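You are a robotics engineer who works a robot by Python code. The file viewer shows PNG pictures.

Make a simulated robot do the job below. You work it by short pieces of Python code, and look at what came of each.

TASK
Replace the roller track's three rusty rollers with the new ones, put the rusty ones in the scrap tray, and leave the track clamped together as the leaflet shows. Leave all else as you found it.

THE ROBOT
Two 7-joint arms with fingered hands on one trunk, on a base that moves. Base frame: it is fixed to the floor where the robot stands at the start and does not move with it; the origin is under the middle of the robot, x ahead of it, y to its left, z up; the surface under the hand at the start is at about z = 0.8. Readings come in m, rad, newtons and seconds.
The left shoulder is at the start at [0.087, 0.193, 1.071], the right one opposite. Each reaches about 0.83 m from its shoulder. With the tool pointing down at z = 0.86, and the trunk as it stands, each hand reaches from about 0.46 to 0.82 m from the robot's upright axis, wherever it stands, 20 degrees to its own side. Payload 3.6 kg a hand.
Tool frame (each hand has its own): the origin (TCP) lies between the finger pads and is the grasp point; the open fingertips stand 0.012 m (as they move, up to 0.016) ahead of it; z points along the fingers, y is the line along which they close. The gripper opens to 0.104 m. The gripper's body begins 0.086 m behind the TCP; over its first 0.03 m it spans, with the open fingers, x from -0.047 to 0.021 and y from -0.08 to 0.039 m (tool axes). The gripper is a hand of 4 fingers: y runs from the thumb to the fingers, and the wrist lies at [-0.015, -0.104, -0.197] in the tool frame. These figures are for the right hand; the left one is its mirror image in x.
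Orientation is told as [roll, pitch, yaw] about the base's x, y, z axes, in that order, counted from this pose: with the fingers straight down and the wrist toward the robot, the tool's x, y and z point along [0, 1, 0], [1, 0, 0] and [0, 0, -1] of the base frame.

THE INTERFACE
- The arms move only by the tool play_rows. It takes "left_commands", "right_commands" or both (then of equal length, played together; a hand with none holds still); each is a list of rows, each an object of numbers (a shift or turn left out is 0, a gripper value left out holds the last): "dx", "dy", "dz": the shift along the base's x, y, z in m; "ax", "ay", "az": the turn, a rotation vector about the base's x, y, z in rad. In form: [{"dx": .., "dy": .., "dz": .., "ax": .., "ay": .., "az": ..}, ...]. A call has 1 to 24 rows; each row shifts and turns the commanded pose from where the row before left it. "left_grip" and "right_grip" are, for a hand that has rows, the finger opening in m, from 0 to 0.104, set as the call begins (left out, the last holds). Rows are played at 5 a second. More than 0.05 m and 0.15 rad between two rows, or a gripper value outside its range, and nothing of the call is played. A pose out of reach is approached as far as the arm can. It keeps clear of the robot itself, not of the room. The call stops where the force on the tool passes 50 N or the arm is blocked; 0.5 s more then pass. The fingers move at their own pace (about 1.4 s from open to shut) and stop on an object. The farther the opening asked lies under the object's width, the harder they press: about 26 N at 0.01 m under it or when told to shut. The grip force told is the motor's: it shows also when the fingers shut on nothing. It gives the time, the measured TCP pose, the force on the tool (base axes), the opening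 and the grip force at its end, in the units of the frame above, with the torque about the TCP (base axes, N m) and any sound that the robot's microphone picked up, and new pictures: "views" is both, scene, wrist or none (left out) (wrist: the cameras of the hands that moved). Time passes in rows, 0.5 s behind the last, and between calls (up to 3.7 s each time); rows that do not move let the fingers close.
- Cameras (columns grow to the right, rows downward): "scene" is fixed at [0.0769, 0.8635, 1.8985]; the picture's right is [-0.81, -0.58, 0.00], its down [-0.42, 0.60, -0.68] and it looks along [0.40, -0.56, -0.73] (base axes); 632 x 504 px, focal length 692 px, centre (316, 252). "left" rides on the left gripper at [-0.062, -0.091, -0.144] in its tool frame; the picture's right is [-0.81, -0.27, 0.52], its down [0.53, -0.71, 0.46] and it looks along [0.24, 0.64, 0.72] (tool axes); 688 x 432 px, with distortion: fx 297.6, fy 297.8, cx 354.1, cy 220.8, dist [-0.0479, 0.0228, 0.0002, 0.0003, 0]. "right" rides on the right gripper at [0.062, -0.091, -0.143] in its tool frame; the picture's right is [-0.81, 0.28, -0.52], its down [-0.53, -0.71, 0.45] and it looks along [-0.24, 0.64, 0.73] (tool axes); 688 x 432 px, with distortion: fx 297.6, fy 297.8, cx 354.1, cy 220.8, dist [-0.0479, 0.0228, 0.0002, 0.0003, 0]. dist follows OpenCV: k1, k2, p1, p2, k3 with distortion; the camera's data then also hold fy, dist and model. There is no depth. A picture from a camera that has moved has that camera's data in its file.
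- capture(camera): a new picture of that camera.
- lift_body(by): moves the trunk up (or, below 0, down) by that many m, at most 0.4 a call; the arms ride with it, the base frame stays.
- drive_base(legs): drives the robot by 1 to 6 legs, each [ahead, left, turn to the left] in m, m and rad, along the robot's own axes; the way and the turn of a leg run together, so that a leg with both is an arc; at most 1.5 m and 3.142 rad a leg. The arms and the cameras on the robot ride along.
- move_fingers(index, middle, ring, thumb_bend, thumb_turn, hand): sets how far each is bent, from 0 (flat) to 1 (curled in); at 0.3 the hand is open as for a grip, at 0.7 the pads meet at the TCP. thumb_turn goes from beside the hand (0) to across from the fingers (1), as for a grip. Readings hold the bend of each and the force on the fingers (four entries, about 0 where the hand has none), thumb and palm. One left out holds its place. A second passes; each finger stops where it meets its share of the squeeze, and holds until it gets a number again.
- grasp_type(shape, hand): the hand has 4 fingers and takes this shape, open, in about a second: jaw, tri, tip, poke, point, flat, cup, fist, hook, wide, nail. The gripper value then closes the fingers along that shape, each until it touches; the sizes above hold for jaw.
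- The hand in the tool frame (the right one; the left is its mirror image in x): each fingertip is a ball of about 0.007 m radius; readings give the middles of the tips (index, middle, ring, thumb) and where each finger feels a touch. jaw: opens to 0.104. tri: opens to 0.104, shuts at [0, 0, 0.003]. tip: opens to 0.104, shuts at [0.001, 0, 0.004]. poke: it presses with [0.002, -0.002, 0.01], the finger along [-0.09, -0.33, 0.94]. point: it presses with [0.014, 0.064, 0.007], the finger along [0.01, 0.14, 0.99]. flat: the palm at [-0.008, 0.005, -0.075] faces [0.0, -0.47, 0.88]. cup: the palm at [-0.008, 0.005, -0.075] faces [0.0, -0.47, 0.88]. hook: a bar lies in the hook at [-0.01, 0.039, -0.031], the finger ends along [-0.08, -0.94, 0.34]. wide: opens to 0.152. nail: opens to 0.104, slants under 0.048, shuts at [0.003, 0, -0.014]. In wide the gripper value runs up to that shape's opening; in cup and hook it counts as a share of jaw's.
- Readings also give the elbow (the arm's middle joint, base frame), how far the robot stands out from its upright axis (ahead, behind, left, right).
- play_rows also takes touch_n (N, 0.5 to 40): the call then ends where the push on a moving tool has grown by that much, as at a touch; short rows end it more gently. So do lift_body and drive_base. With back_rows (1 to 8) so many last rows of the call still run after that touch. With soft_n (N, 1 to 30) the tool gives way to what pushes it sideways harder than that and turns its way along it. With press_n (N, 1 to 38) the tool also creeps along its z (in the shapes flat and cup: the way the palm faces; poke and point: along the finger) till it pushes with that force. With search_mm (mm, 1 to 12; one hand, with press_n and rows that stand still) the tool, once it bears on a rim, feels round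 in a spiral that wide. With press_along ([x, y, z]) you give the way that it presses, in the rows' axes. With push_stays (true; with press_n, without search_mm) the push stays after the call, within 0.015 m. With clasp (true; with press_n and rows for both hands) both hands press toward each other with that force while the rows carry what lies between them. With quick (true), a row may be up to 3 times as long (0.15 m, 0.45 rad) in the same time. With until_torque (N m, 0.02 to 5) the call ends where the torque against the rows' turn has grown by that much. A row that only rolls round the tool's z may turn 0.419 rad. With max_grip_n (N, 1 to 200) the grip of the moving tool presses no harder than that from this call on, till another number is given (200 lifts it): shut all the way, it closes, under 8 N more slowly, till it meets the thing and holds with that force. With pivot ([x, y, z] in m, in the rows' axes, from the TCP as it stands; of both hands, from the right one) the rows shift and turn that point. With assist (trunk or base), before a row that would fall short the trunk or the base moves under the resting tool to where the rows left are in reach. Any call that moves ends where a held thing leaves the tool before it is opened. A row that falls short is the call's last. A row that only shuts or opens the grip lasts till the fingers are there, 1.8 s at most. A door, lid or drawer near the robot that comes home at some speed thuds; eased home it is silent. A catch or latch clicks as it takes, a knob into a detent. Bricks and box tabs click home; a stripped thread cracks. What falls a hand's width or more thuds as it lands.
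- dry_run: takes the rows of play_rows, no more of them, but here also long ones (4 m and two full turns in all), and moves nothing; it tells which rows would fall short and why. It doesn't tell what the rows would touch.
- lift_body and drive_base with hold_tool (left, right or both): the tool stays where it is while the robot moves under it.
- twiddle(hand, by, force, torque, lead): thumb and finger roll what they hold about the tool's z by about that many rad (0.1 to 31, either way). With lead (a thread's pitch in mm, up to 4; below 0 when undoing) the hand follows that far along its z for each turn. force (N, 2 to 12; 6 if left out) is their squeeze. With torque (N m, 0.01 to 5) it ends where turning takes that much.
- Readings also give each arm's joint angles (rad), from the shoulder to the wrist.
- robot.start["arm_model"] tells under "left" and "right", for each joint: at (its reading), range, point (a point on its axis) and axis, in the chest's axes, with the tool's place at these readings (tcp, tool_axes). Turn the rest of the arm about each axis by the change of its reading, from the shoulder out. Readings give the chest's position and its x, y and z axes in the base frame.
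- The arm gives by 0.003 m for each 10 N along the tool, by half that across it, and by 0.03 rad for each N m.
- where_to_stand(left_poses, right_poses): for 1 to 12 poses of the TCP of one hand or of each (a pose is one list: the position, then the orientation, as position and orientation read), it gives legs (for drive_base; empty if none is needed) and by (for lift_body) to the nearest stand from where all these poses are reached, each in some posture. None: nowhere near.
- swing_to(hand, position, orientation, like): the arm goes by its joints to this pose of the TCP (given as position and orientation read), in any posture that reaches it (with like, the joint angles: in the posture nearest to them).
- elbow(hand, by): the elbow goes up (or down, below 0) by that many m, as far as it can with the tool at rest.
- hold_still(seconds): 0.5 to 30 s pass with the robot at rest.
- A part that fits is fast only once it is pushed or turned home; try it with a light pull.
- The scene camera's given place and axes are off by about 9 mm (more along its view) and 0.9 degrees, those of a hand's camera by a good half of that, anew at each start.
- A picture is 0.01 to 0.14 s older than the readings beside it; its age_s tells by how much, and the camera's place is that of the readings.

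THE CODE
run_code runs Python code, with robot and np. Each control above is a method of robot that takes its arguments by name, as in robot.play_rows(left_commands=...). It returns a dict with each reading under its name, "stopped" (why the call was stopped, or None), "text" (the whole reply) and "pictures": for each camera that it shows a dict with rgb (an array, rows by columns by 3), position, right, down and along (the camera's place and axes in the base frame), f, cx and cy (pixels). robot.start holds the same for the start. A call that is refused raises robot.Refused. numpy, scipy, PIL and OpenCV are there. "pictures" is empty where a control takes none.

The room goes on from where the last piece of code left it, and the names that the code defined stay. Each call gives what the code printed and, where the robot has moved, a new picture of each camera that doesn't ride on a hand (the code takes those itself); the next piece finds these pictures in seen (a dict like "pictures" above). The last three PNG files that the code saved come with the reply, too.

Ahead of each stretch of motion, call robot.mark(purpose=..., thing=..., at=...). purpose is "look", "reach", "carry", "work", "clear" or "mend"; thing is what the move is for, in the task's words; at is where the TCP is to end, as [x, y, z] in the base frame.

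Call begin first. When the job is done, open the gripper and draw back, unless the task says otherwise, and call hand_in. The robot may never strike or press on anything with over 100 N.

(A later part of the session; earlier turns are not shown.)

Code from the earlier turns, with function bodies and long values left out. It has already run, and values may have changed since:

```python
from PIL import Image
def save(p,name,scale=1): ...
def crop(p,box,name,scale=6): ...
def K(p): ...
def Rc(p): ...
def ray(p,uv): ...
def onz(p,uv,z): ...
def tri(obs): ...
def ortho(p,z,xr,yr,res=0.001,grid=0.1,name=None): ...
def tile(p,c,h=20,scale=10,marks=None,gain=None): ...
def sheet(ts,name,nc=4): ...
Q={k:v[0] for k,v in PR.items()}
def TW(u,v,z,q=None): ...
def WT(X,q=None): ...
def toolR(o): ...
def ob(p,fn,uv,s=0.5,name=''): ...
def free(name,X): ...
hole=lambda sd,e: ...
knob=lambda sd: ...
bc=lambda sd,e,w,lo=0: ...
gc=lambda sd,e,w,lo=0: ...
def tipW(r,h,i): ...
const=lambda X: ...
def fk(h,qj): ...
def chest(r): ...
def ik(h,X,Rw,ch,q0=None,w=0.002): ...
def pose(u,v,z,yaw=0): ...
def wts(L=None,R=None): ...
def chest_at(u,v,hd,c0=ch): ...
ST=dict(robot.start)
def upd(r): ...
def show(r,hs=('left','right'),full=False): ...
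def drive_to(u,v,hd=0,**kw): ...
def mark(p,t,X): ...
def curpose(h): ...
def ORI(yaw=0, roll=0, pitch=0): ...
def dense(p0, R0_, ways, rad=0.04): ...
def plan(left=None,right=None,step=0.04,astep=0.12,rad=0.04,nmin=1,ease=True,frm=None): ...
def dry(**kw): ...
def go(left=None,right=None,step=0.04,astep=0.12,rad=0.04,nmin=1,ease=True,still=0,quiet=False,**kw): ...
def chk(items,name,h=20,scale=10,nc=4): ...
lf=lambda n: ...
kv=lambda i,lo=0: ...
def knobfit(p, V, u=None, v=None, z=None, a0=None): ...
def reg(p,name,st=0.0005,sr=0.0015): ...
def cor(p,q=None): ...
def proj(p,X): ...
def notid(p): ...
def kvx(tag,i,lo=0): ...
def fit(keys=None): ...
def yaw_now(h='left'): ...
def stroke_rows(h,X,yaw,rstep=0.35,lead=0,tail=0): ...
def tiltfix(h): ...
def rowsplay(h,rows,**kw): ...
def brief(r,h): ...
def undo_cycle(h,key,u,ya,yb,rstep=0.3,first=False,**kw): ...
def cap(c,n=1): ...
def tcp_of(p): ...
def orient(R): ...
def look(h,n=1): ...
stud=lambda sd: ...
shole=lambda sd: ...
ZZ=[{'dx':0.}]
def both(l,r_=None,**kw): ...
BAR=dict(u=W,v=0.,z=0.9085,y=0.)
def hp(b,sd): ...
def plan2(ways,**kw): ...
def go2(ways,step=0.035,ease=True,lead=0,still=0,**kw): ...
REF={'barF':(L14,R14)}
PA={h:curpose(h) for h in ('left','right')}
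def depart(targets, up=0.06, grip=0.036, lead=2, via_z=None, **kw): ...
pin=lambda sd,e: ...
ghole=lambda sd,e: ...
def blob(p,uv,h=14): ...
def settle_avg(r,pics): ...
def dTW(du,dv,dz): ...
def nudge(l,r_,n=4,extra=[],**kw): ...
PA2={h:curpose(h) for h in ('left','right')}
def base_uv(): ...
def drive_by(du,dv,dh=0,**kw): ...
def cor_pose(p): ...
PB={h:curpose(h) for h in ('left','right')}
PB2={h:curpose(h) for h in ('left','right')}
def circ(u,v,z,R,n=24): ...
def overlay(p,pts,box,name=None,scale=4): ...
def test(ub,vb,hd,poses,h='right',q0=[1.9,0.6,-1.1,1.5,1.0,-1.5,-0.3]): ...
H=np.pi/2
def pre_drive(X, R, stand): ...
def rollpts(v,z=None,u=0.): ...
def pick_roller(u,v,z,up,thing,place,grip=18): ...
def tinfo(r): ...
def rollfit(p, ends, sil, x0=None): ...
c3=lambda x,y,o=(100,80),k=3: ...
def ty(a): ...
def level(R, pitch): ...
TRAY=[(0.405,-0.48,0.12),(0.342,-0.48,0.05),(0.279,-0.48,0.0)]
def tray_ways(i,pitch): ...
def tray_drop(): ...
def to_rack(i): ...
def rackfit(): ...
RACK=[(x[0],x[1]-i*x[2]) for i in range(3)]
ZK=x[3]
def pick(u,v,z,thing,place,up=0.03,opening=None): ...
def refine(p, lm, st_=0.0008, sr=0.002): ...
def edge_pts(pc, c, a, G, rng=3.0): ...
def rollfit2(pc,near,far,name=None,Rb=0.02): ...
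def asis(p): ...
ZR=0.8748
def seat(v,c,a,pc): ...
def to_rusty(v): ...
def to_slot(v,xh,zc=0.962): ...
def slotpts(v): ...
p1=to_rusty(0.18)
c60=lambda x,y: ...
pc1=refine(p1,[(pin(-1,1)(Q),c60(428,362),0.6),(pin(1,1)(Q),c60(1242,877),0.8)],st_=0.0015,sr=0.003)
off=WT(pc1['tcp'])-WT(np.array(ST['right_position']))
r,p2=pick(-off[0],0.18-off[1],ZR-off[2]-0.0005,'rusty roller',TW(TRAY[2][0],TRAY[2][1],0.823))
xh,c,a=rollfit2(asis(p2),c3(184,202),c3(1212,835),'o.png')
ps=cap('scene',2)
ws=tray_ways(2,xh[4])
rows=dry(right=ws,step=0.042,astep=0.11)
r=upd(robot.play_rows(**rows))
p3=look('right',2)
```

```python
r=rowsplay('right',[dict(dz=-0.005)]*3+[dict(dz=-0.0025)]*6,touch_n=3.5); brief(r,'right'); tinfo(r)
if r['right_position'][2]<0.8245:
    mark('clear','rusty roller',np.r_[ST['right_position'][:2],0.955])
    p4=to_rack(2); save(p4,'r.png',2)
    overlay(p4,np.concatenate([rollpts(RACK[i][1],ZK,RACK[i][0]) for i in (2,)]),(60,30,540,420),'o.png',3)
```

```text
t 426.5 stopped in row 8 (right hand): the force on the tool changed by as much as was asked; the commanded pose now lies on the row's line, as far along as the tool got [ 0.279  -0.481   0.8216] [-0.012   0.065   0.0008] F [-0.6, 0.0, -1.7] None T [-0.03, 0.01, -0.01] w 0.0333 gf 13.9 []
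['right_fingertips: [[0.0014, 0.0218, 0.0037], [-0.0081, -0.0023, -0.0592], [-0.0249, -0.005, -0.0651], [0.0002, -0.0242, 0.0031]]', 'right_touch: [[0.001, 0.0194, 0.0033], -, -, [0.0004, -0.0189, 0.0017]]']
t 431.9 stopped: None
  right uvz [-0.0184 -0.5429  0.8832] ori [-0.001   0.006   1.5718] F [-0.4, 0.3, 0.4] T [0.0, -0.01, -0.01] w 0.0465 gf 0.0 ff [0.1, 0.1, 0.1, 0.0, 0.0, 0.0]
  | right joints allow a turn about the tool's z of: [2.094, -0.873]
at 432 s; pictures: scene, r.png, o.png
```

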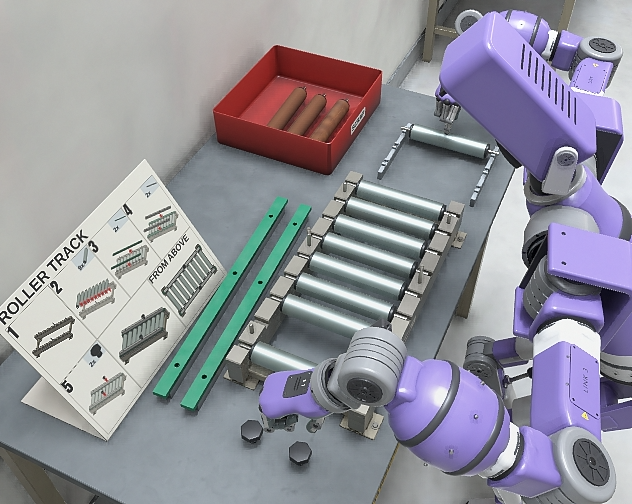

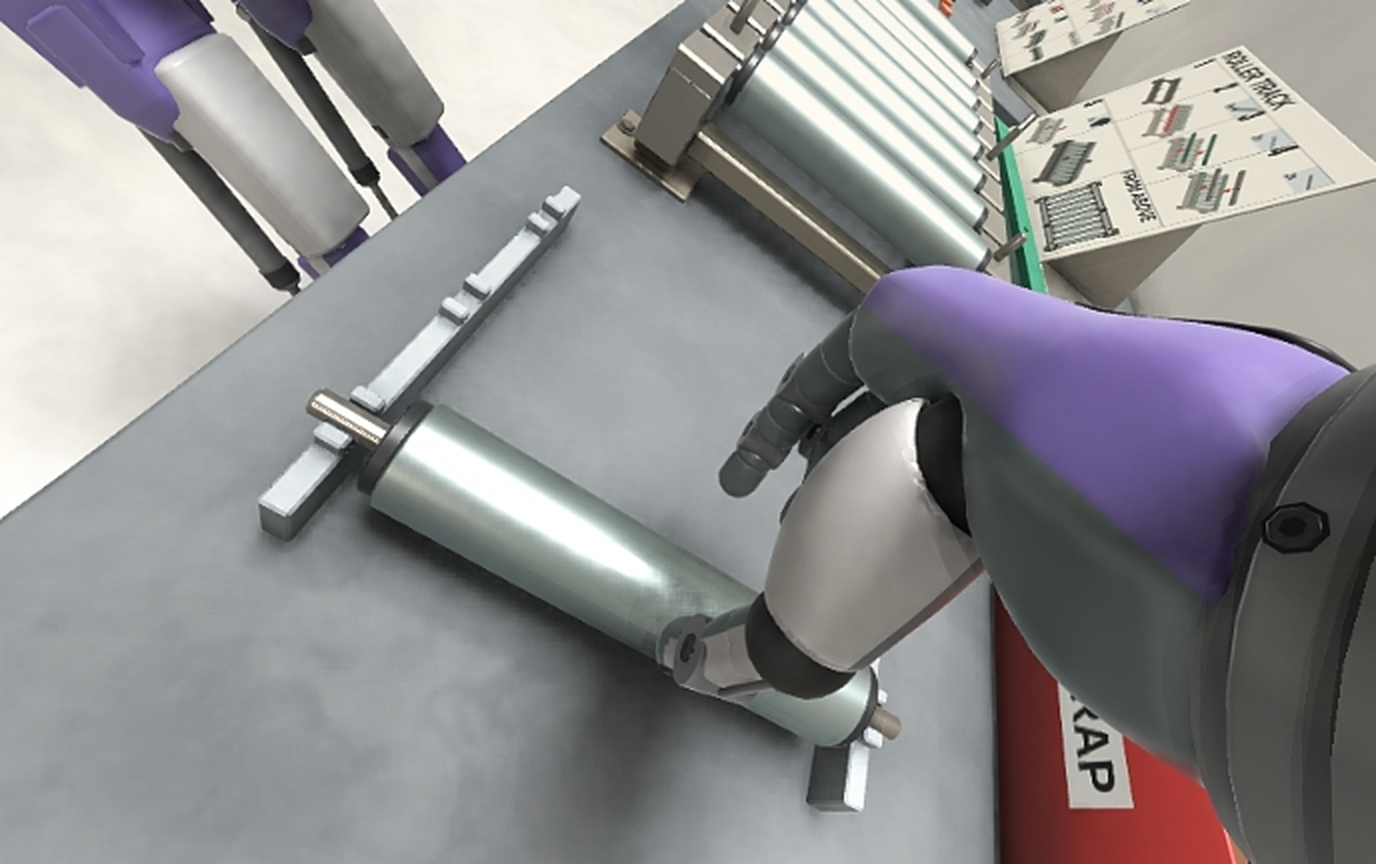

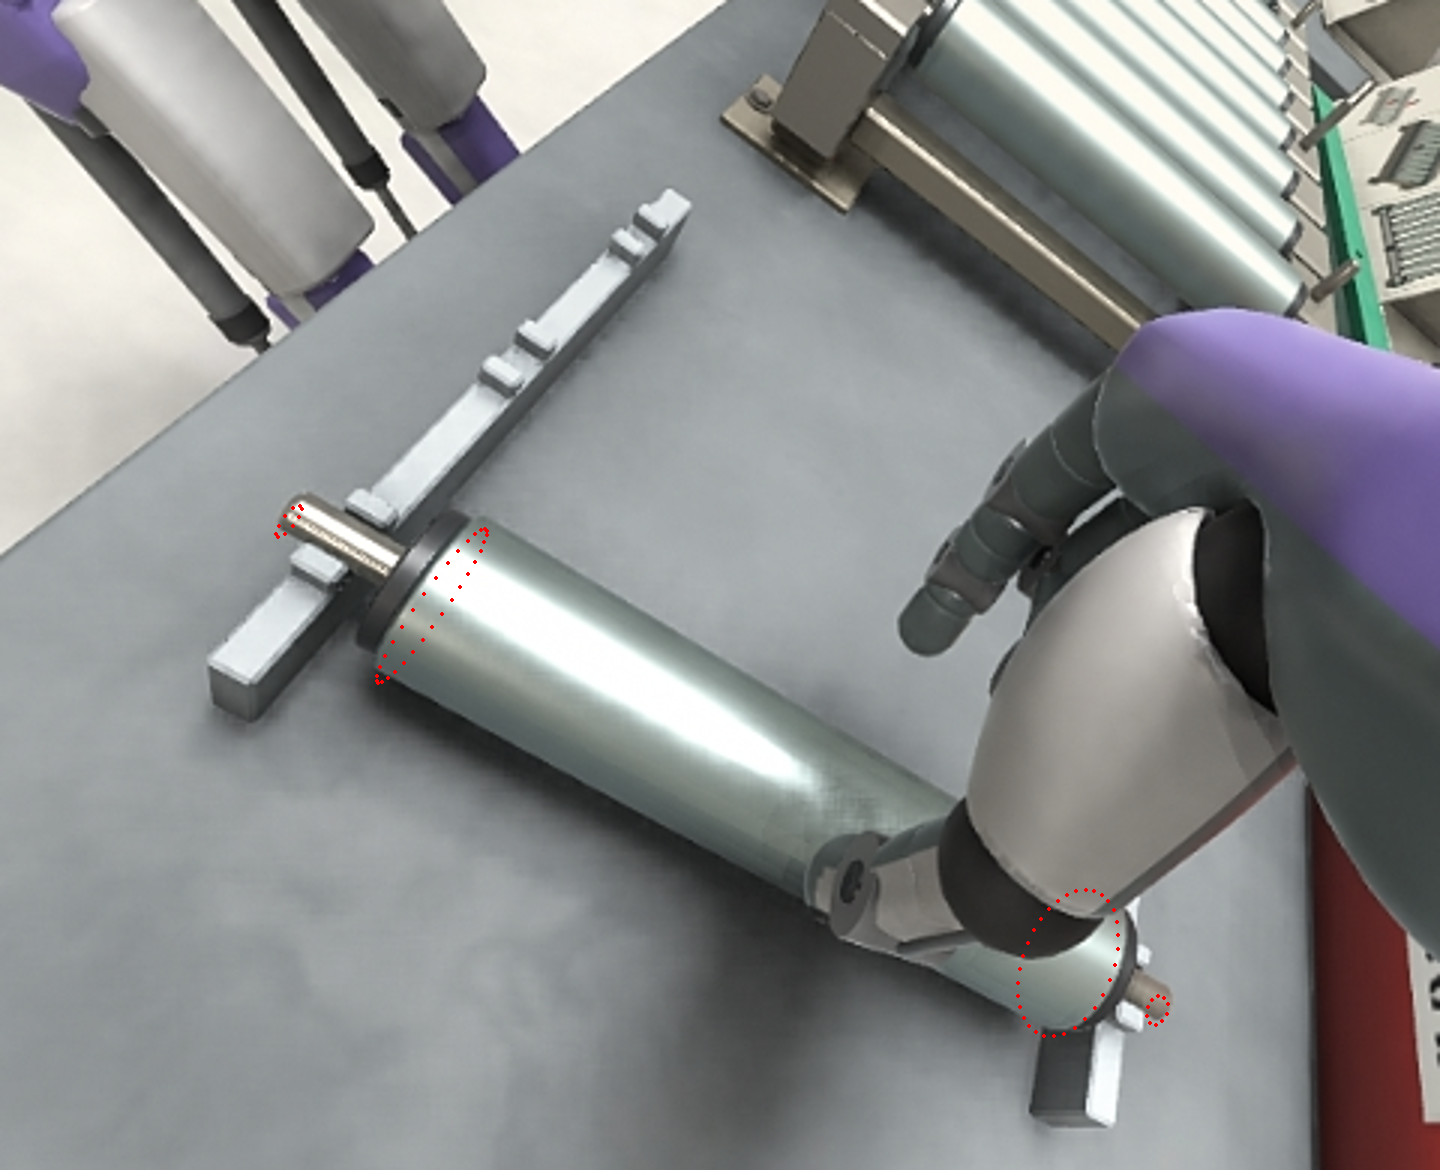

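```python
r,p5=pick(RACK[2][0],RACK[2][1]+0.001,ZK,'new roller',TW(0,0.18,ZR))
if p5 is not None:
    crop(p5,(100,80,520,400),'c.png',3)
```

```text
t 434.5 stopped: None
  right uvz [-0.0207 -0.5413  0.83  ] ori [ 0.002  -0.005   1.5708] F [-0.4, 0.7, 0.3] T [0.0, -0.02, 0.04] w 0.0465 gf 0.0 ff [0.0, 0.0, 0.0, 0.0, 0.0, 0.0]
  | right joints allow a turn about the tool's z of: [2.094, -1.571]
t 436.0 None [-0.0206 -0.5415  0.8296] [ 0.002  -0.005   1.5708] F [-1.1, -0.4, 0.2] [-0.07, -0.35, 0.19] T [-0.02, -0.02, 0.03] w 0.0352 gf 14.1 []
['right_fingertips: [[0.0001, 0.0226, 0.0045], [-0.0092, -0.0032, -0.057], [-0.0249, -0.0055, -0.0634], [0.0001, -0.0258, 0.003]]', 'right_touch: [[0.0001, 0.0187, 0.0042], -, -, [-0.0001, -0.0199, 0.003]]']
t 437.9 None [-0.0205 -0.5413  0.8603] [ 0.002  -0.005   1.5708] F [0.5, -0.1, -3.5] None T [0.01, 0.02, -0.04] w 0.0347 gf 13.8 []
['right_fingertips: [[0.0001, 0.0226, 0.0045], [-0.0094, -0.0013, -0.058], [-0.0254, -0.0054, -0.0655], [0.0001, -0.0258, 0.003]]', 'right_touch: [[-0.0006, 0.0189, 0.0053], -, -, [-0.0008, -0.0194, 0.0033]]']
at 438 s; pictures: scene, c.png
```

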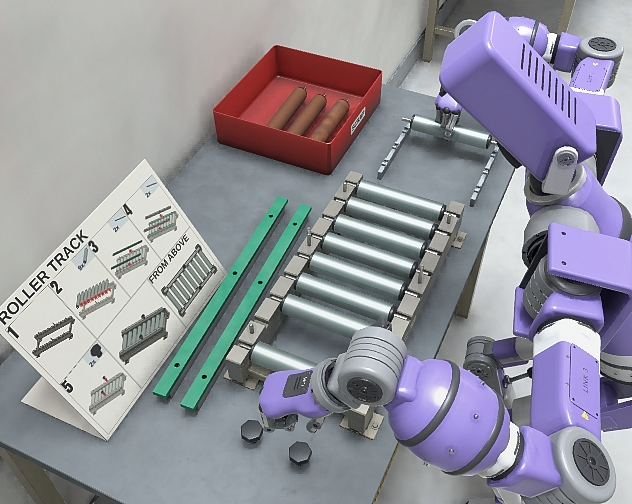

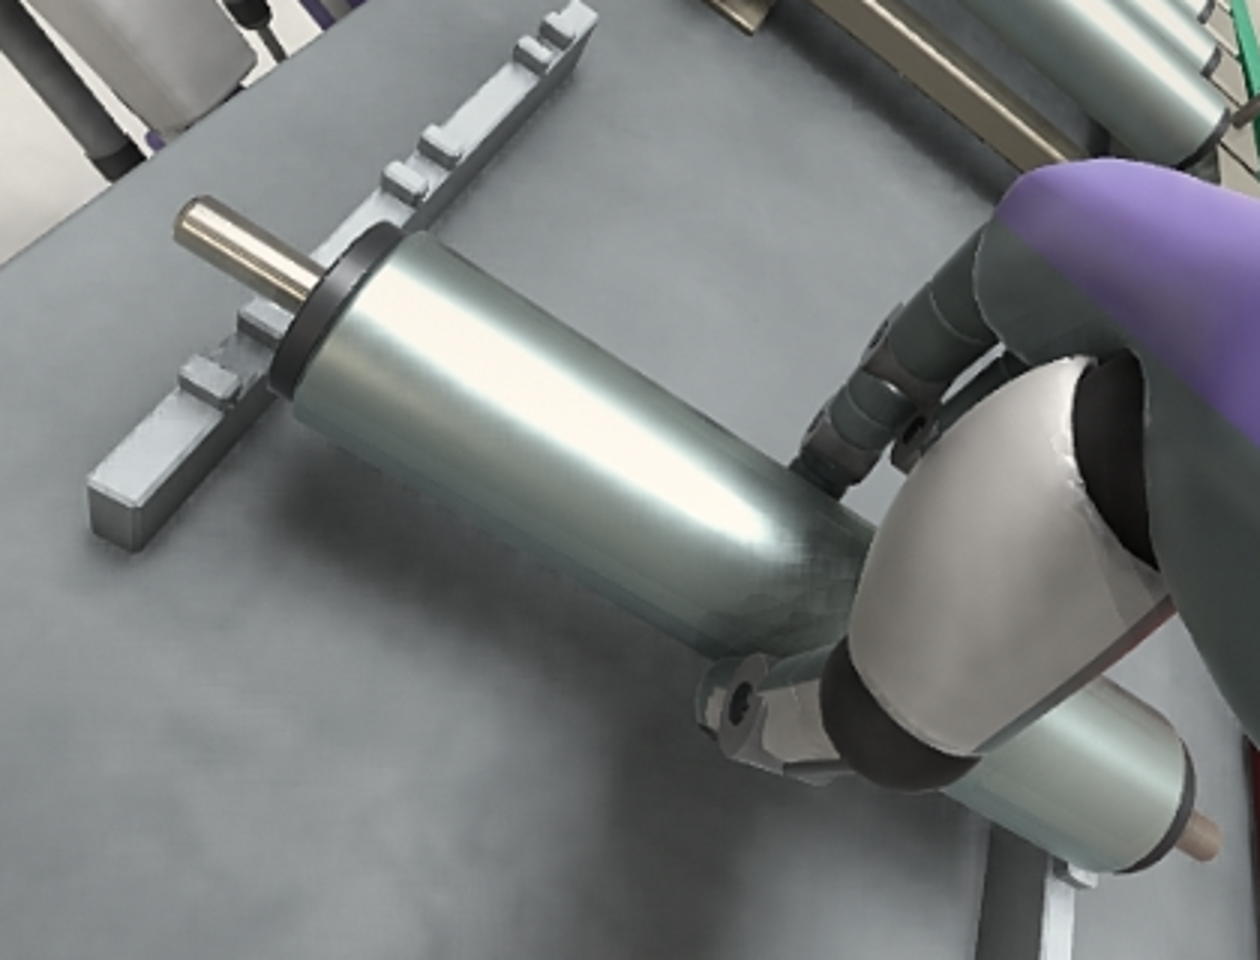

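```python
xh,c,a=rollfit2(asis(p5),c3(188,217),c3(1208,843),'o.png')
assert abs(xh[4])<0.05 and abs(xh[3])<0.04 and abs(xh[0])<0.004,xh
p,R=curpose('right'); Rt=ORI(H); X=TW(-0.001,0.179,0.906)-Rt@xh[:3]
ws=[(np.r_[p[:2],0.962],None,0.04),(np.r_[X[:2],0.962],Rt,0.03),(X,None)]
rows=dry(right=ws,step=0.042); assert len(rows['right_commands'])<=23
r=go(right=ws,step=0.042,still=1); tinfo(r)
p6=look('right',2); settle_avg(r,[p6]); crop(p6,(100,80,540,400),'c.png',3)
```

```text
tool c [-0.0019 -0.0013 -0.0002] yaw,pitch [-0.0091 -0.0156] n 28 | near [-0.1367 -0.5426  0.8624] far [ 0.0992 -0.5407  0.8581] mid [-0.0188 -0.5417  0.8602]
22 rows: every row is in reach
t 442.6 stopped: None
  right uvz [-0.0041  0.1789  0.907 ] ori [0.     0.002  1.5718] F [0.5, -0.7, -4.1] T [0.01, -0.01, 0.03] w 0.0343 gf 14.0 ff [12.4, 0.0, 0.0, 0.0, 12.3, 0.1]
  | right joints allow a turn about the tool's z of: [1.222, -0.873]
['right_fingertips: [[0.0001, 0.0226, 0.0045], [-0.009, -0.0039, -0.059], [-0.0251, -0.0037, -0.0648], [0.0001, -0.0258, 0.003]]', 'right_touch: [[0.0004, 0.0184, 0.004], -, -, [-0.0002, -0.0194, 0.0033]]']
at 443 s; pictures: scene, o.png, c.png
```

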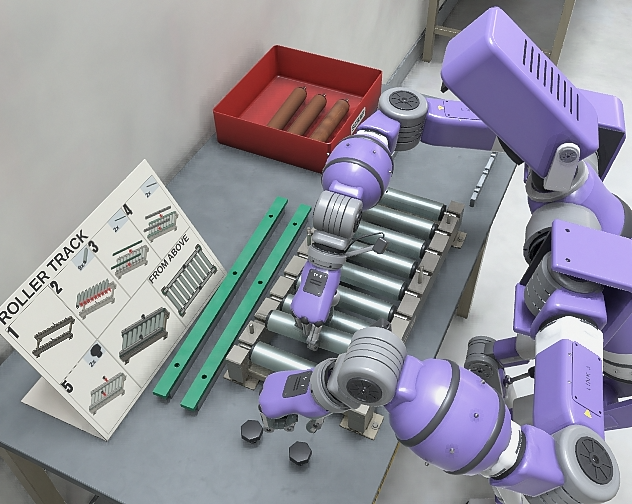

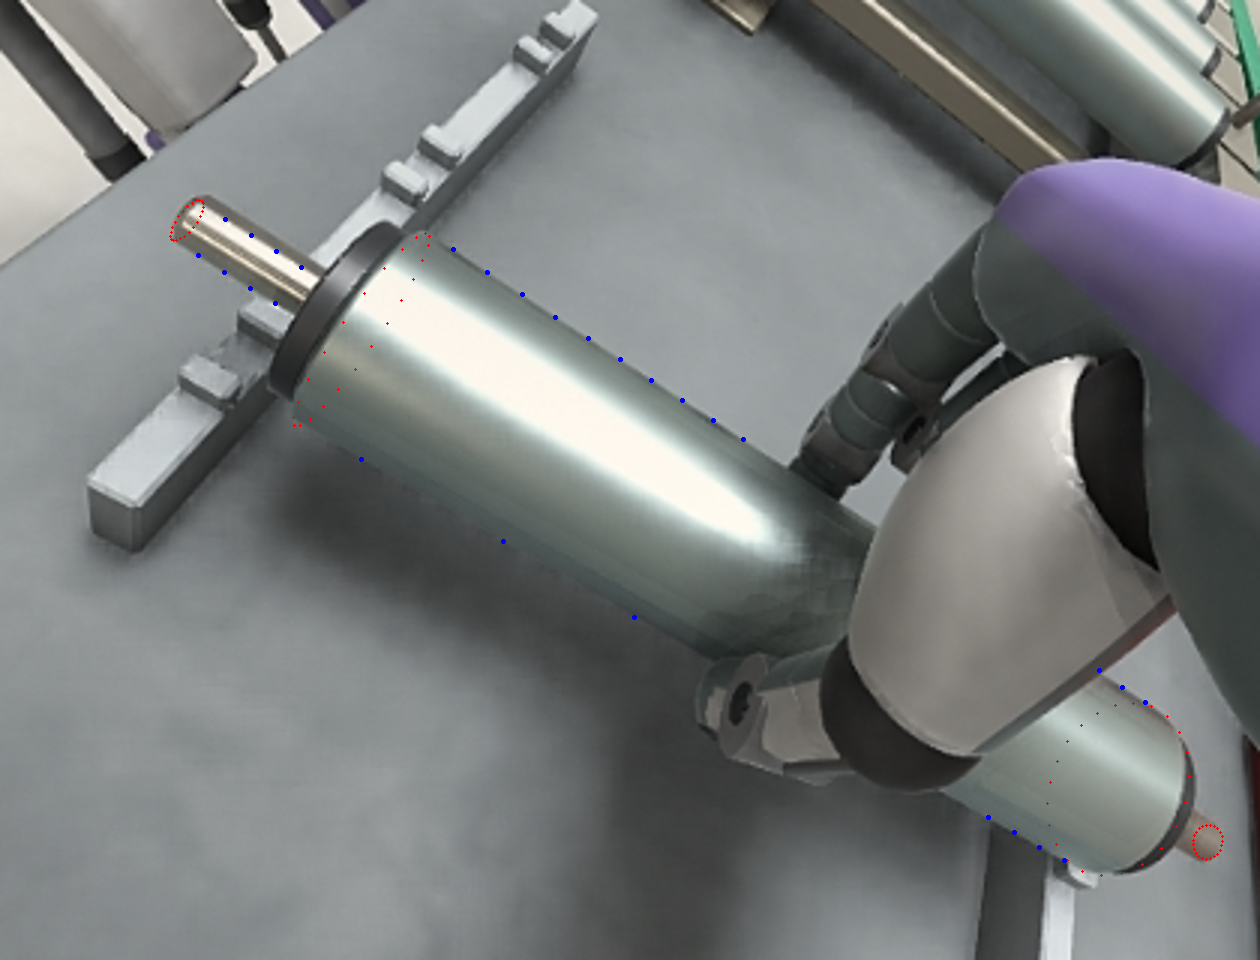

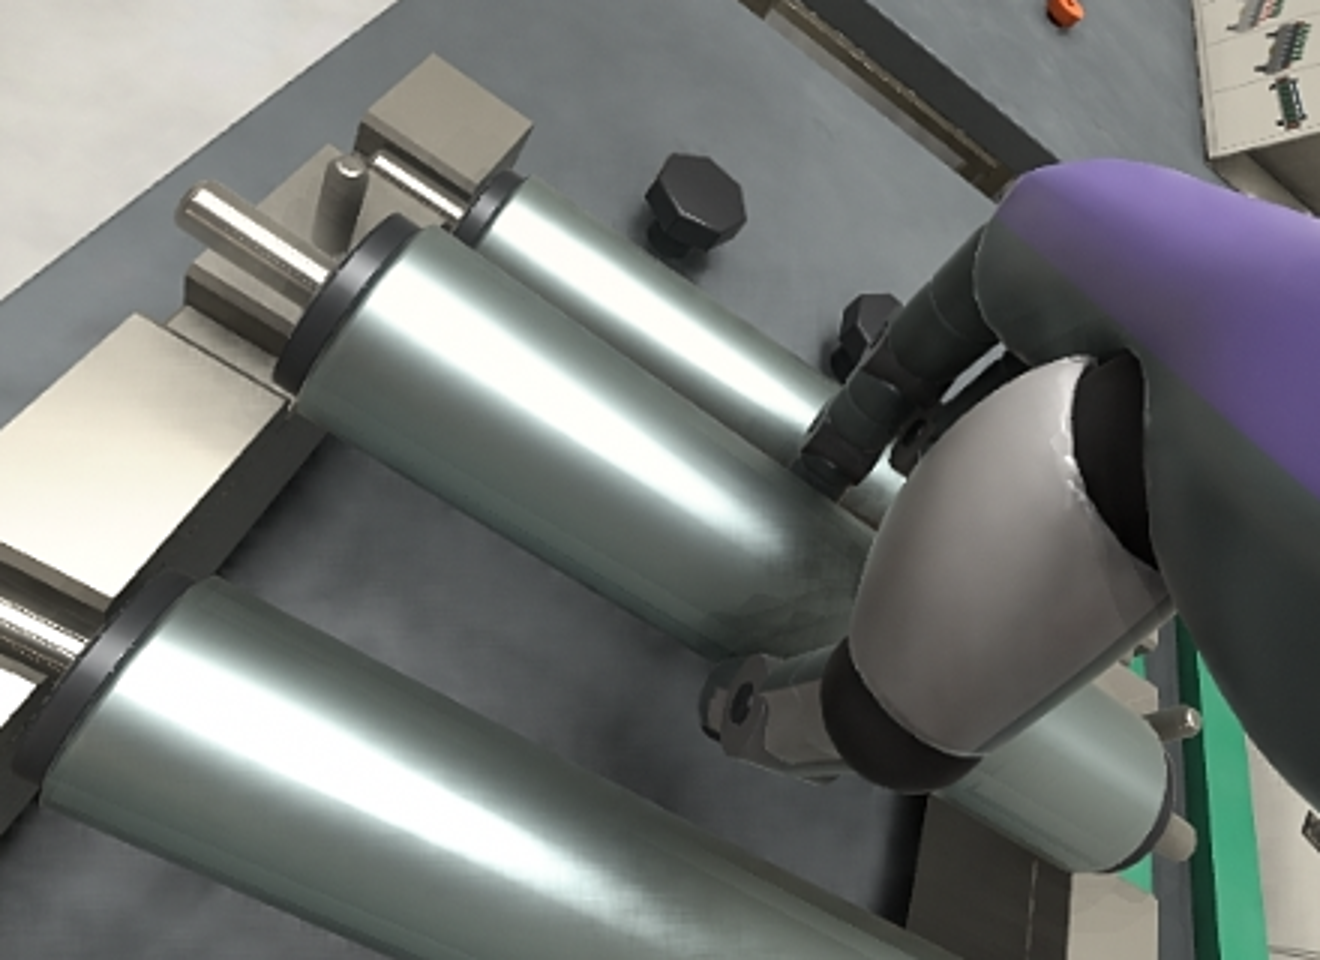

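```python
pc6=refine(p6,[(pin(-1,1)(Q),np.array(c3(350,167)),0.6),(pin(1,1)(Q),np.array(c3(1190,721)),0.8)],st_=0.0015,sr=0.003)
xh,c,a=rollfit2(pc6,c3(190,203),c3(1180,845),'o.png')
pc2=refine(p2,[(pin(-1,1)(Q),np.array(c3(344,143)),0.6),(pin(1,1)(Q),np.array(c3(1192,708)),0.8)],st_=0.0015,sr=0.003); _=rollfit2(pc2,c3(184,202),c3(1212,835))
```

```text
pose fix [ 0.0002  0.0012  0.0011  0.0004 -0.0015  0.0016] res [-0.1  0.2  0.5 -0.7] tcp [-0.0045  0.1806  0.9065]
tool c [-0.0012 -0.0003  0.0017] yaw,pitch [-0.0069 -0.0558] n 26 | near [-0.1211  0.1793  0.9112] far [0.1146 0.1813 0.8984] mid [-0.0033  0.1803  0.9048]
pose fix [-0.0005  0.0015  0.0008  0.0003 -0.0013  0.0018] res [-0.1  0.2  0.4 -0.8] tcp [-0.0018  0.1792  0.9032]
tool c [ 0.     -0.0001 -0.0019] yaw,pitch [-0.0032 -0.0143] n 32 | near [-0.1199  0.1788  0.9062] far [0.1161 0.1794 0.9041] mid [-0.0019  0.1791  0.9051]
at 443 s; pictures: o.png
```

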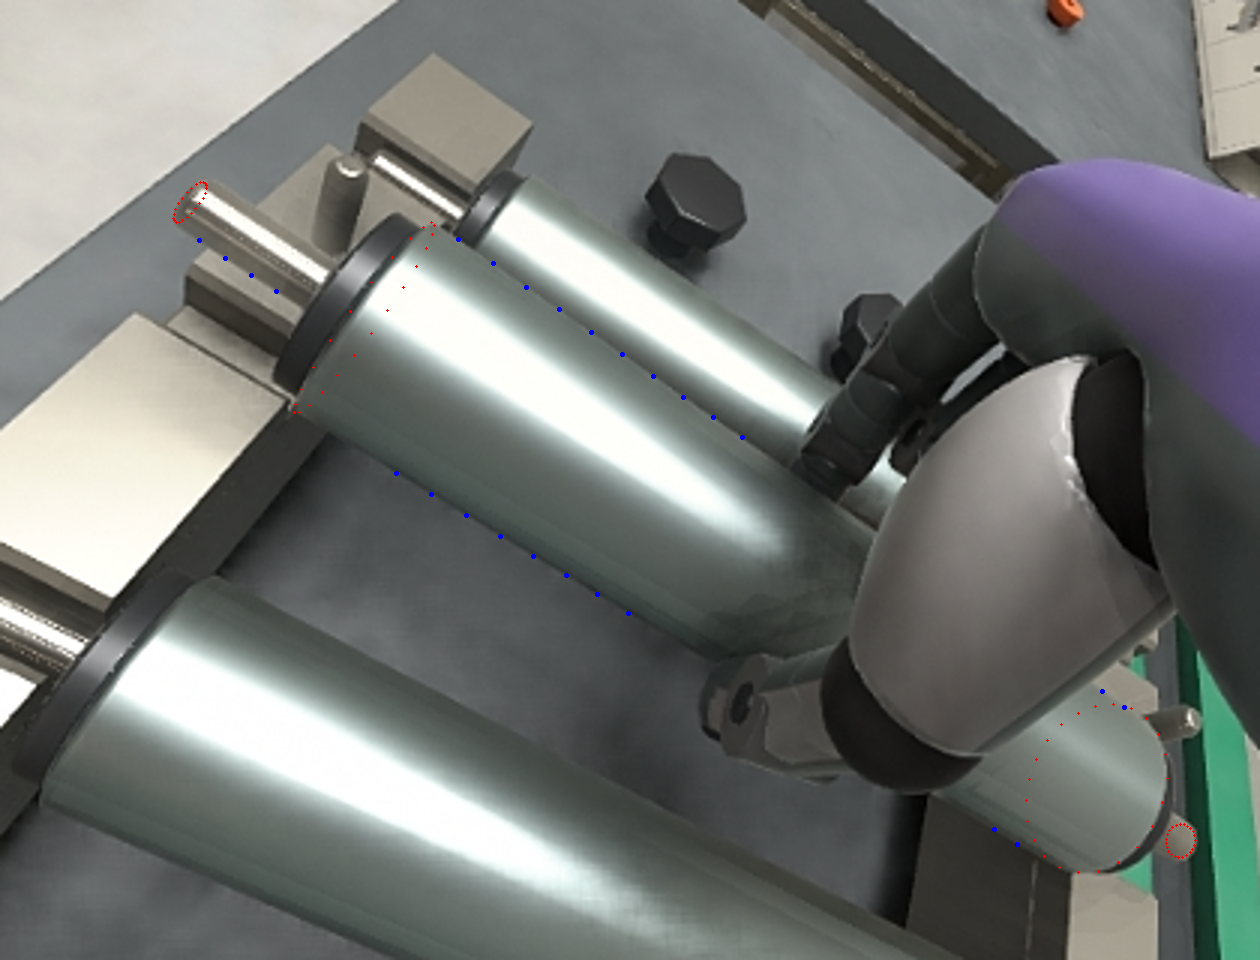

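```python
r,p7=seat(0.1798,c+(TW(0.0007,0,0)-TW(0,0,0)),a,pc6); crop(p7,(100,80,540,400),'c.png',3)
```

```text
shift [ 0.0026 -0.0003 -0.0271] turn [ 0.0093 -0.0534 -0.0085]
t 445.4 stopped in row 10 (right hand): the force on the tool changed by as much as was asked; the commanded pose now lies on the row's line, as far along as the tool got [-0.0022  0.1794  0.8767] [-0.056   0.002   1.5638] F [-0.5, -1.0, -1.5] None T [0.02, 0.01, 0.01] w 0.0343 gf 13.7 []
['right_fingertips: [[0.0001, 0.0226, 0.0045], [-0.009, -0.0039, -0.059], [-0.0251, -0.0037, -0.0648], [0.0001, -0.0258, 0.003]]', 'right_touch: [[-0.0003, 0.0184, 0.0037], -, -, [0.0001, -0.021, 0.0031]]']
at 445 s; pictures: scene, c.png
```

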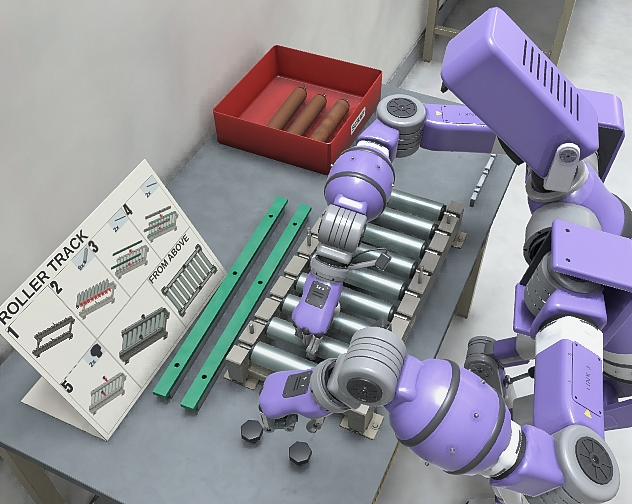

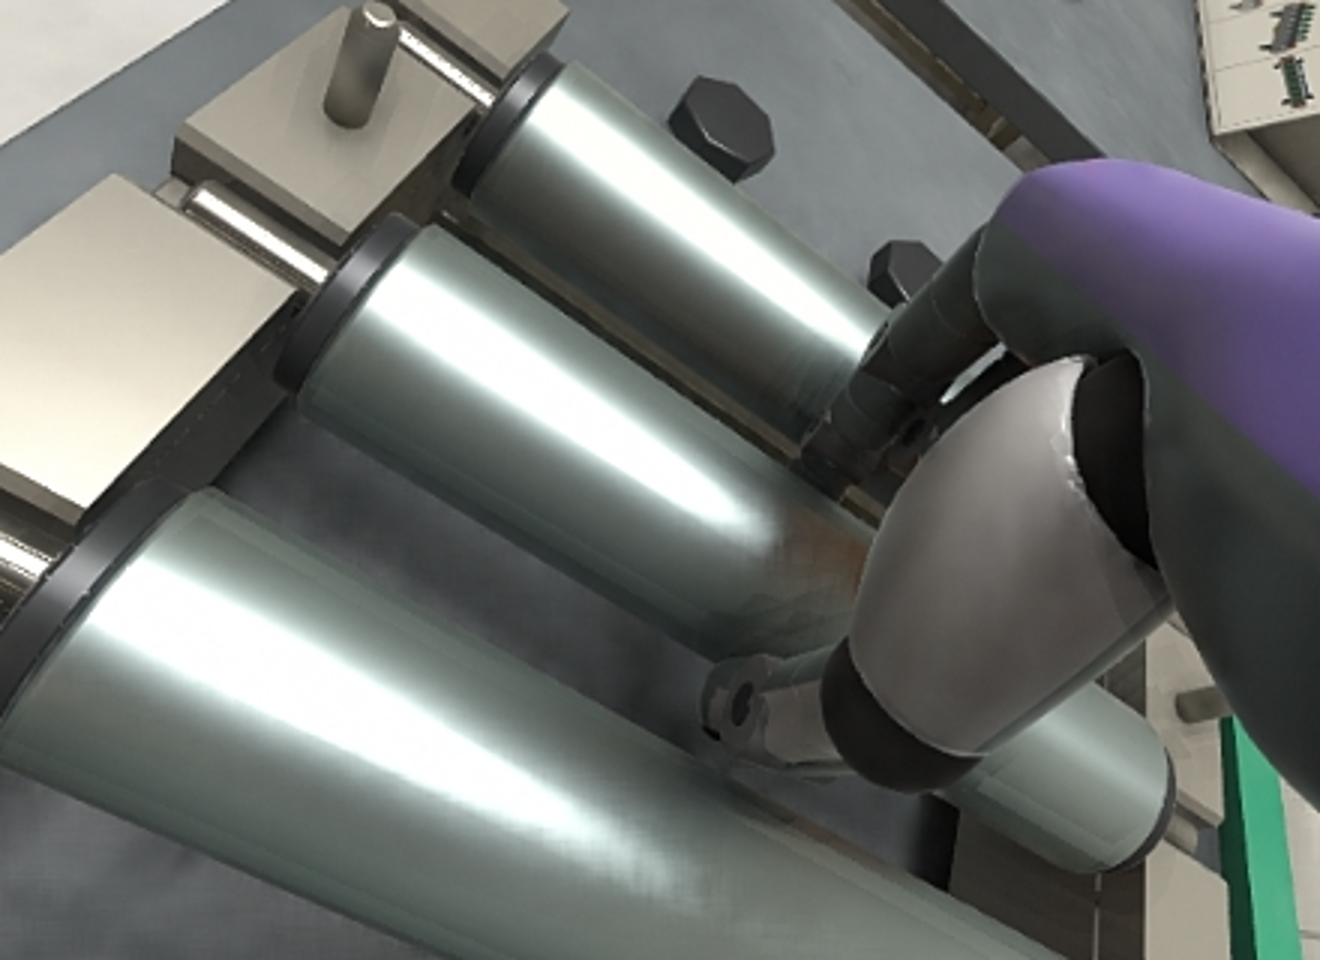

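```python
print(BAR, {k:type(v) for k,v in REF.items()})
def pair(ps,name):
    im=Image.new('RGB',(688*2,432*len(ps)))
    for i,(a,b) in enumerate(ps): im.paste(Image.fromarray(a['rgb']),(0,432*i)); im.paste(Image.fromarray(b['rgb']),(688,432*i))
    im.save(name)
pair([REF['stripF'],REF['stripF_up']],'a.png'); pair([REF['barF'],REF['barF_up']],'b.png')
for k,(a,b) in REF.items(): print(k,WT(tcp_of(a)[0]),WT(tcp_of(b)[0]))
print(PA,PA2,PB,PB2)
```

```text
{'u': 0.1805, 'v': 0.095, 'z': 0.845, 'y': 0.062} {'barF': <class 'tuple'>, 'barF_up': <class 'tuple'>, 'stripF': <class 'tuple'>, 'stripF_up': <class 'tuple'>, 'barN': <class 'tuple'>, 'barN_up': <class 'tuple'>, 'stripN': <class 'tuple'>, 'stripN_up': <class 'tuple'>}
barF [0.1161 0.2117 0.9089] [ 0.1196 -0.2098  0.9085]
barF_up [0.1206 0.2107 0.9586] [ 0.1186 -0.2096  0.9572]
stripF [0.1183 0.2089 0.8908] [ 0.12   -0.2102  0.8908]
stripF_up [0.1189 0.2084 0.9453] [ 0.1197 -0.208   0.9489]
barN [-0.1174  0.2108  0.9109] [-0.1176 -0.2101  0.9125]
barN_up [-0.1172  0.2106  0.959 ] [-0.1173 -0.2109  0.9603]
stripN [-0.1185  0.2103  0.8924] [-0.1178 -0.2097  0.8915]
stripN_up [-0.1184  0.2102  0.9518] [-0.1147 -0.2112  0.9474]
{'left': (array([0.6967, 0.4346, 0.8167]), array([[-0.2299,  0.9732,  0.0046],
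       [ 0.9732,  0.2299,  0.0021],
       [ 0.001 ,  0.005 , -1.    ]])), 'right': (array([0.7943, 0.0255, 0.8181]), array([[-0.2367,  0.9716, -0.0034],
       [ 0.9716,  0.2367, -0.0029],
       [-0.002 , -0.004 , -1.    ]]))} {'left': (array([0.6964, 0.4333, 0.8333]), array([[-0.2378,  0.9713,  0.0011],
       [ 0.9713,  0.2378,  0.0009],
       [ 0.0007,  0.0013, -1.    ]])), 'right': (array([0.7948, 0.0258, 0.8339]), array([[-0.2326,  0.9725, -0.0082],
       [ 0.9726,  0.2326, -0.0015],
       [ 0.0004, -0.0083, -1.    ]]))} {'left': (array([0.6381, 0.4254, 0.8202]), array([[-0.2338,  0.9723, -0.0024],
       [ 0.9723,  0.2338,  0.0015],
       [ 0.002 , -0.002 , -1.    ]])), 'right': (array([0.7366, 0.0149, 0.82  ]), array([[-0.2348,  0.972 ,  0.0024],
       [ 0.972 ,  0.2348, -0.0015],
       [-0.002 ,  0.002 , -1.    ]]))} {'left': (array([0.6389, 0.4241, 0.8335]), array([[-0.2304,  0.9731, -0.0023],
       [ 0.9731,  0.2304,  0.0003],
       [ 0.0008, -0.0022, -1.    ]])), 'right': (array([0.7371, 0.0158, 0.833 ]), array([[-0.2271,  0.9739, -0.0036],
       [ 0.9739,  0.2271, -0.0043],
       [-0.0034, -0.0045, -1.    ]]))}
at 445 s; pictures: a.png, b.png
```

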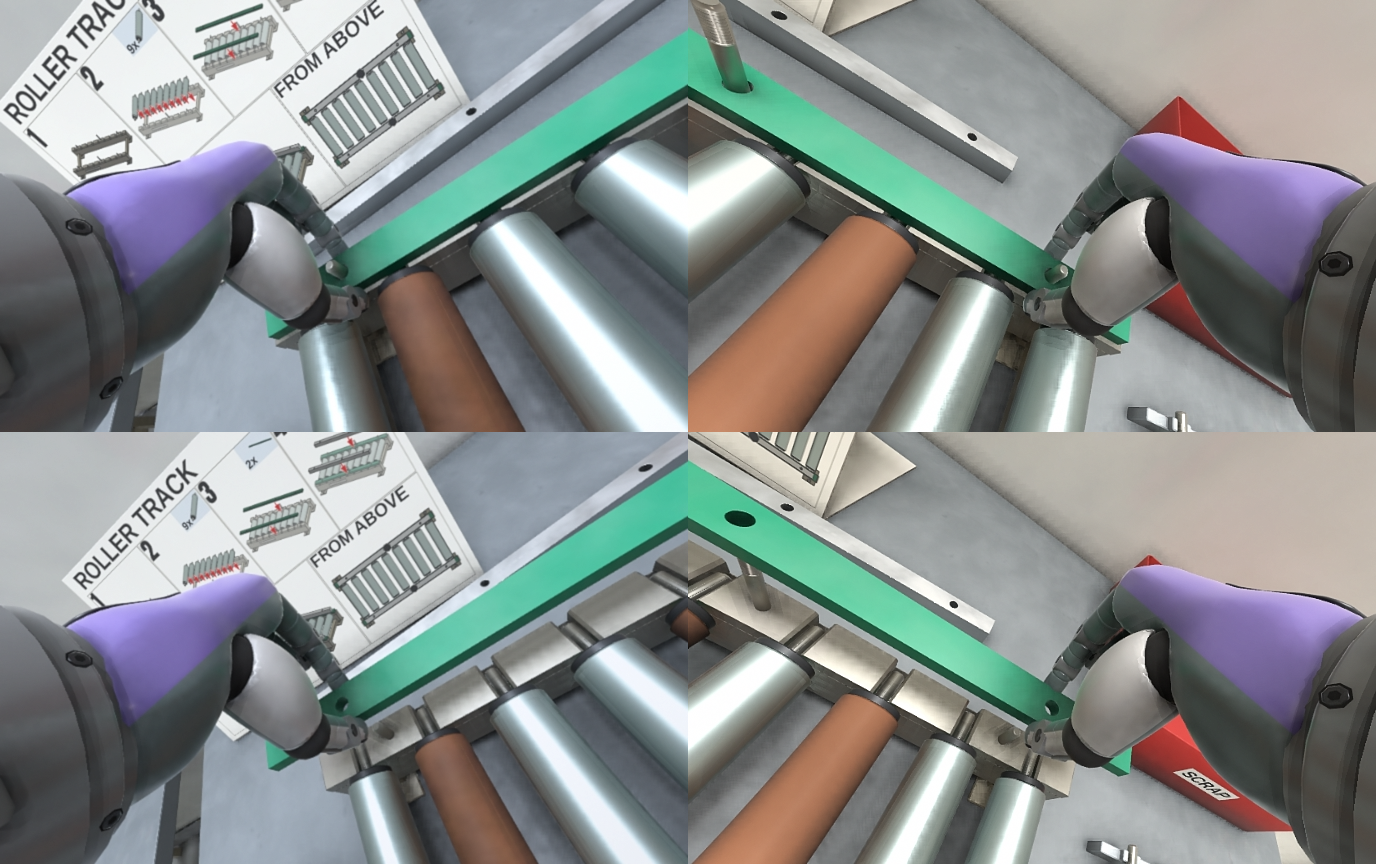

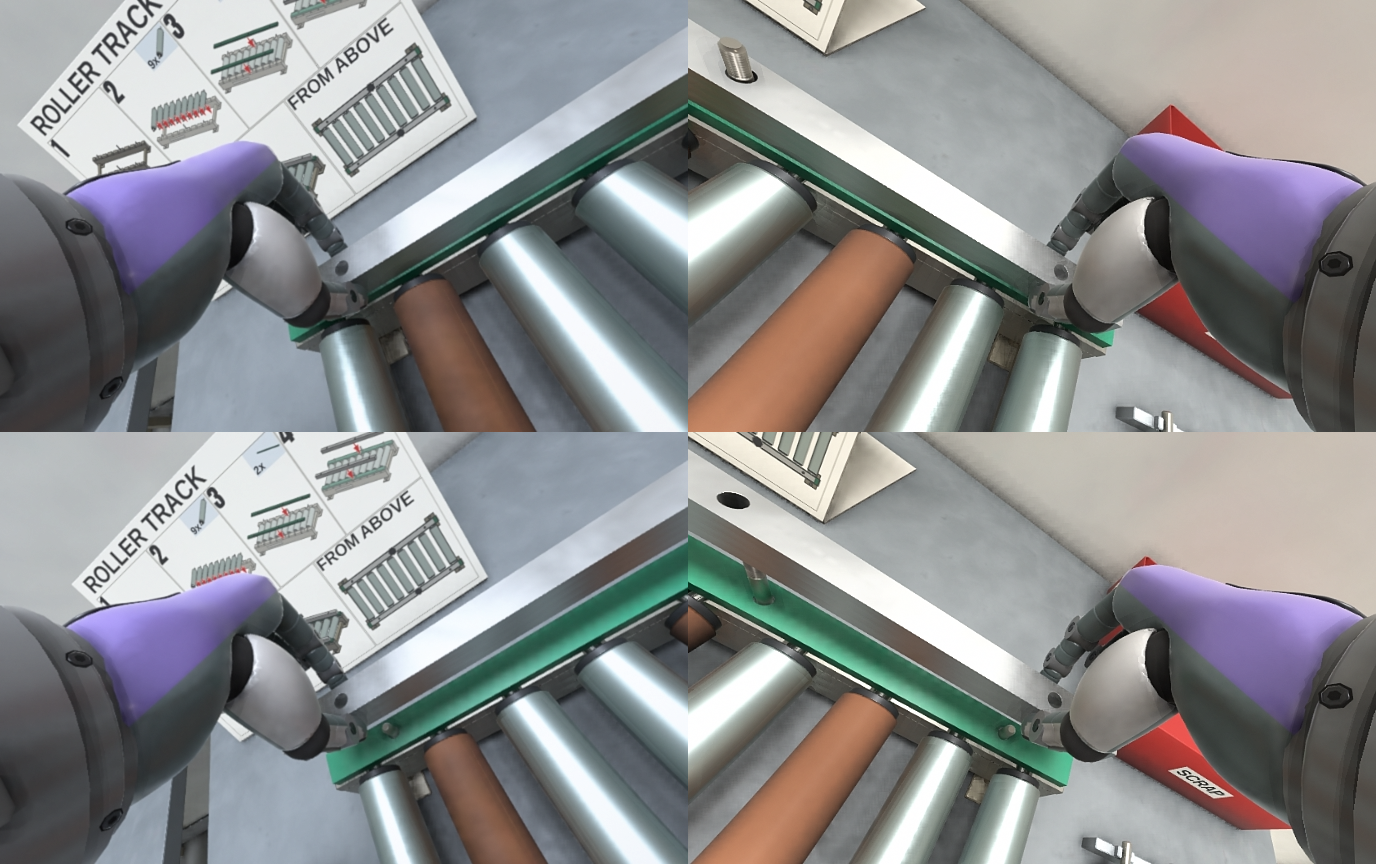

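```python
S_f=np.array([-0.495,0.03,0.]); S_b=np.array([-0.57,0.02,0.])
YA=0.064
tl=pre_drive(TW(0.222,0.3034,0.97),ORI(YA),S_f); tr=pre_drive(TW(0.249,-0.1152,0.97),ORI(YA),S_f)
print(WT(tl[0]),WT(tr[0]),base_uv(),WT(np.array(ST['left_position'])),ST['left_orientation'])
p,R=curpose('right'); pl,Rl=curpose('left')
rows=plan(left=[(pl,None,0.0001),tl],right=[(np.r_[p[:2],0.97],None,0.04),tr],step=0.042,astep=0.12)
for k in rows: rows[k]=ZZ*2+rows[k]
print(len(rows['left_commands']),robot.dry_run(**rows)['text'])
for k in rows: print(np.round(np.cumsum([[w.get(a,0) for a in ('dx','dy','dz','az')] for w in rows[k]],0),3))
```

```text
[0.2409 0.2595 0.97  ] [ 0.353  -0.1448  0.97  ] (array([-0.405 , -0.1548]), np.float64(0.2059390540644836)) [-0.0737  0.4111  1.0303] [-0.003, 0.0, 0.378]
17 every row is in reach
left fingertips at the last pose, as now bent (base frame): [[0.74, 0.403, 0.967], [0.71, 0.398, 1.019], [0.7, 0.412, 1.027], [0.694, 0.382, 0.968]]
right fingertips at the last pose, as now bent (base frame): [[0.92, 0.023, 0.965], [0.9, 0.003, 1.028], [0.906, -0.012, 1.035], [0.876, 0.002, 0.966]]
[[ 0.     0.     0.     0.   ]
 [ 0.     0.     0.     0.   ]
 [ 0.     0.     0.     0.   ]
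 [ 0.    -0.    -0.     0.   ]
 [ 0.006 -0.002 -0.001  0.001]
 [ 0.036 -0.01  -0.007  0.007]
 [ 0.066 -0.019 -0.012  0.013]
 [ 0.095 -0.027 -0.017  0.018]
 [ 0.124 -0.035 -0.022  0.024]
 [ 0.153 -0.043 -0.028  0.03 ]
 [ 0.183 -0.052 -0.033  0.035]
 [ 0.212 -0.06  -0.038  0.041]
 [ 0.241 -0.068 -0.043  0.047]
 [ 0.27  -0.077 -0.048  0.052]
 [ 0.3   -0.085 -0.054  0.058]
 [ 0.324 -0.092 -0.058  0.063]
 [ 0.336 -0.095 -0.06   0.065]]
[[ 0.     0.     0.     0.   ]
 [ 0.     0.     0.     0.   ]
 [ 0.     0.     0.017  0.   ]
 [ 0.     0.     0.052  0.   ]
 [ 0.012 -0.008  0.087 -0.023]
 [ 0.044 -0.028  0.094 -0.14 ]
 [ 0.079 -0.051  0.094 -0.252]
 [ 0.114 -0.073  0.094 -0.365]
 [ 0.15  -0.096  0.094 -0.477]
 [ 0.185 -0.118  0.094 -0.59 ]
 [ 0.22  -0.141  0.094 -0.702]
 [ 0.255 -0.163  0.094 -0.814]
 [ 0.291 -0.186  0.094 -0.927]
 [ 0.326 -0.208  0.094 -1.039]
 [ 0.361 -0.231  0.094 -1.151]
 [ 0.391 -0.25   0.094 -1.247]
 [ 0.405 -0.259  0.094 -1.292]]
at 445 s; pictures: scene
```

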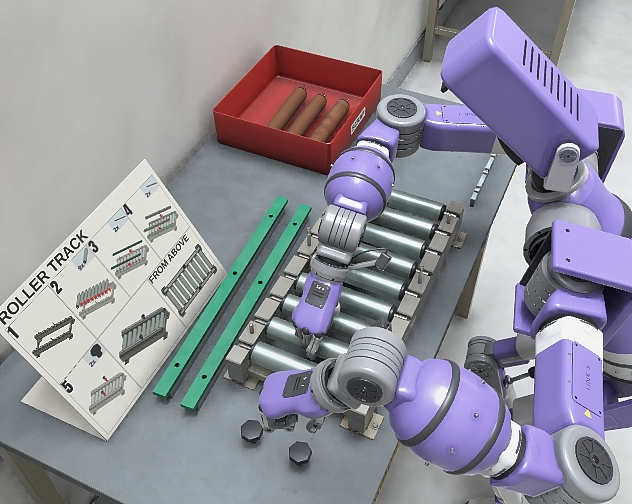

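```python
mark('clear','new roller',np.r_[p[:2],0.97])
mark('reach','far strip',TW(0.2542,-0.1152,0.833))
r=upd(robot.play_rows(**rows,right_grip=0.043,left_grip=0.038)); show(r)
if not r['stopped']:
    b,hd=base_uv(); r=drive_by(S_f[0]-b[0],S_f[1]-b[1],-hd); show(r)
    pl=look('left',2); pr=look('right',2); pair([(pl,pr)],'a.png')
```

```text
t 449.9 stopped: None
  left uvz [0.2408 0.261  0.9717] ori [-0.003  -0.002   0.2678] F [-1.1, 0.3, 0.5] T [0.0, 0.01, -0.04] w 0.0391 gf 0.1 ff [0.0, 0.1, 0.1, 0.0, 0.0, 0.1]
  right uvz [ 0.354  -0.1452  0.9684] ori [ 0.005  -0.004   0.2688] F [0.4, 0.4, -0.1] T [0.02, 0.0, 0.0] w 0.0421 gf 0.1 ff [0.1, 0.0, 0.1, 0.1, 0.1, 0.1]
  | left joints allow a turn about the tool's z of: [0.698, -1.222]
  | right joints allow a turn about the tool's z of: [0.873, -0.698]
base (array([-0.4928,  0.0245]), np.float64(-0.0037680587876923743))
t 452.6 stopped: None
  left uvz [0.2277 0.2977 0.9695] ori [-0.003  -0.003   0.0588] F [0.9, -0.7, 0.1] T [0.02, 0.0, 0.02] w 0.0391 gf 0.1 ff [0.0, 0.0, 0.0, 0.0, 0.1, 0.0]
  right uvz [ 0.2533 -0.1224  0.9686] ori [ 0.004  -0.004   0.0598] F [-0.3, -1.0, 0.3] T [0.01, -0.02, 0.01] w 0.0421 gf 0.0 ff [0.0, 0.1, 0.1, 0.1, 0.0, 0.1]
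at 453 s; pictures: scene, a.png
```

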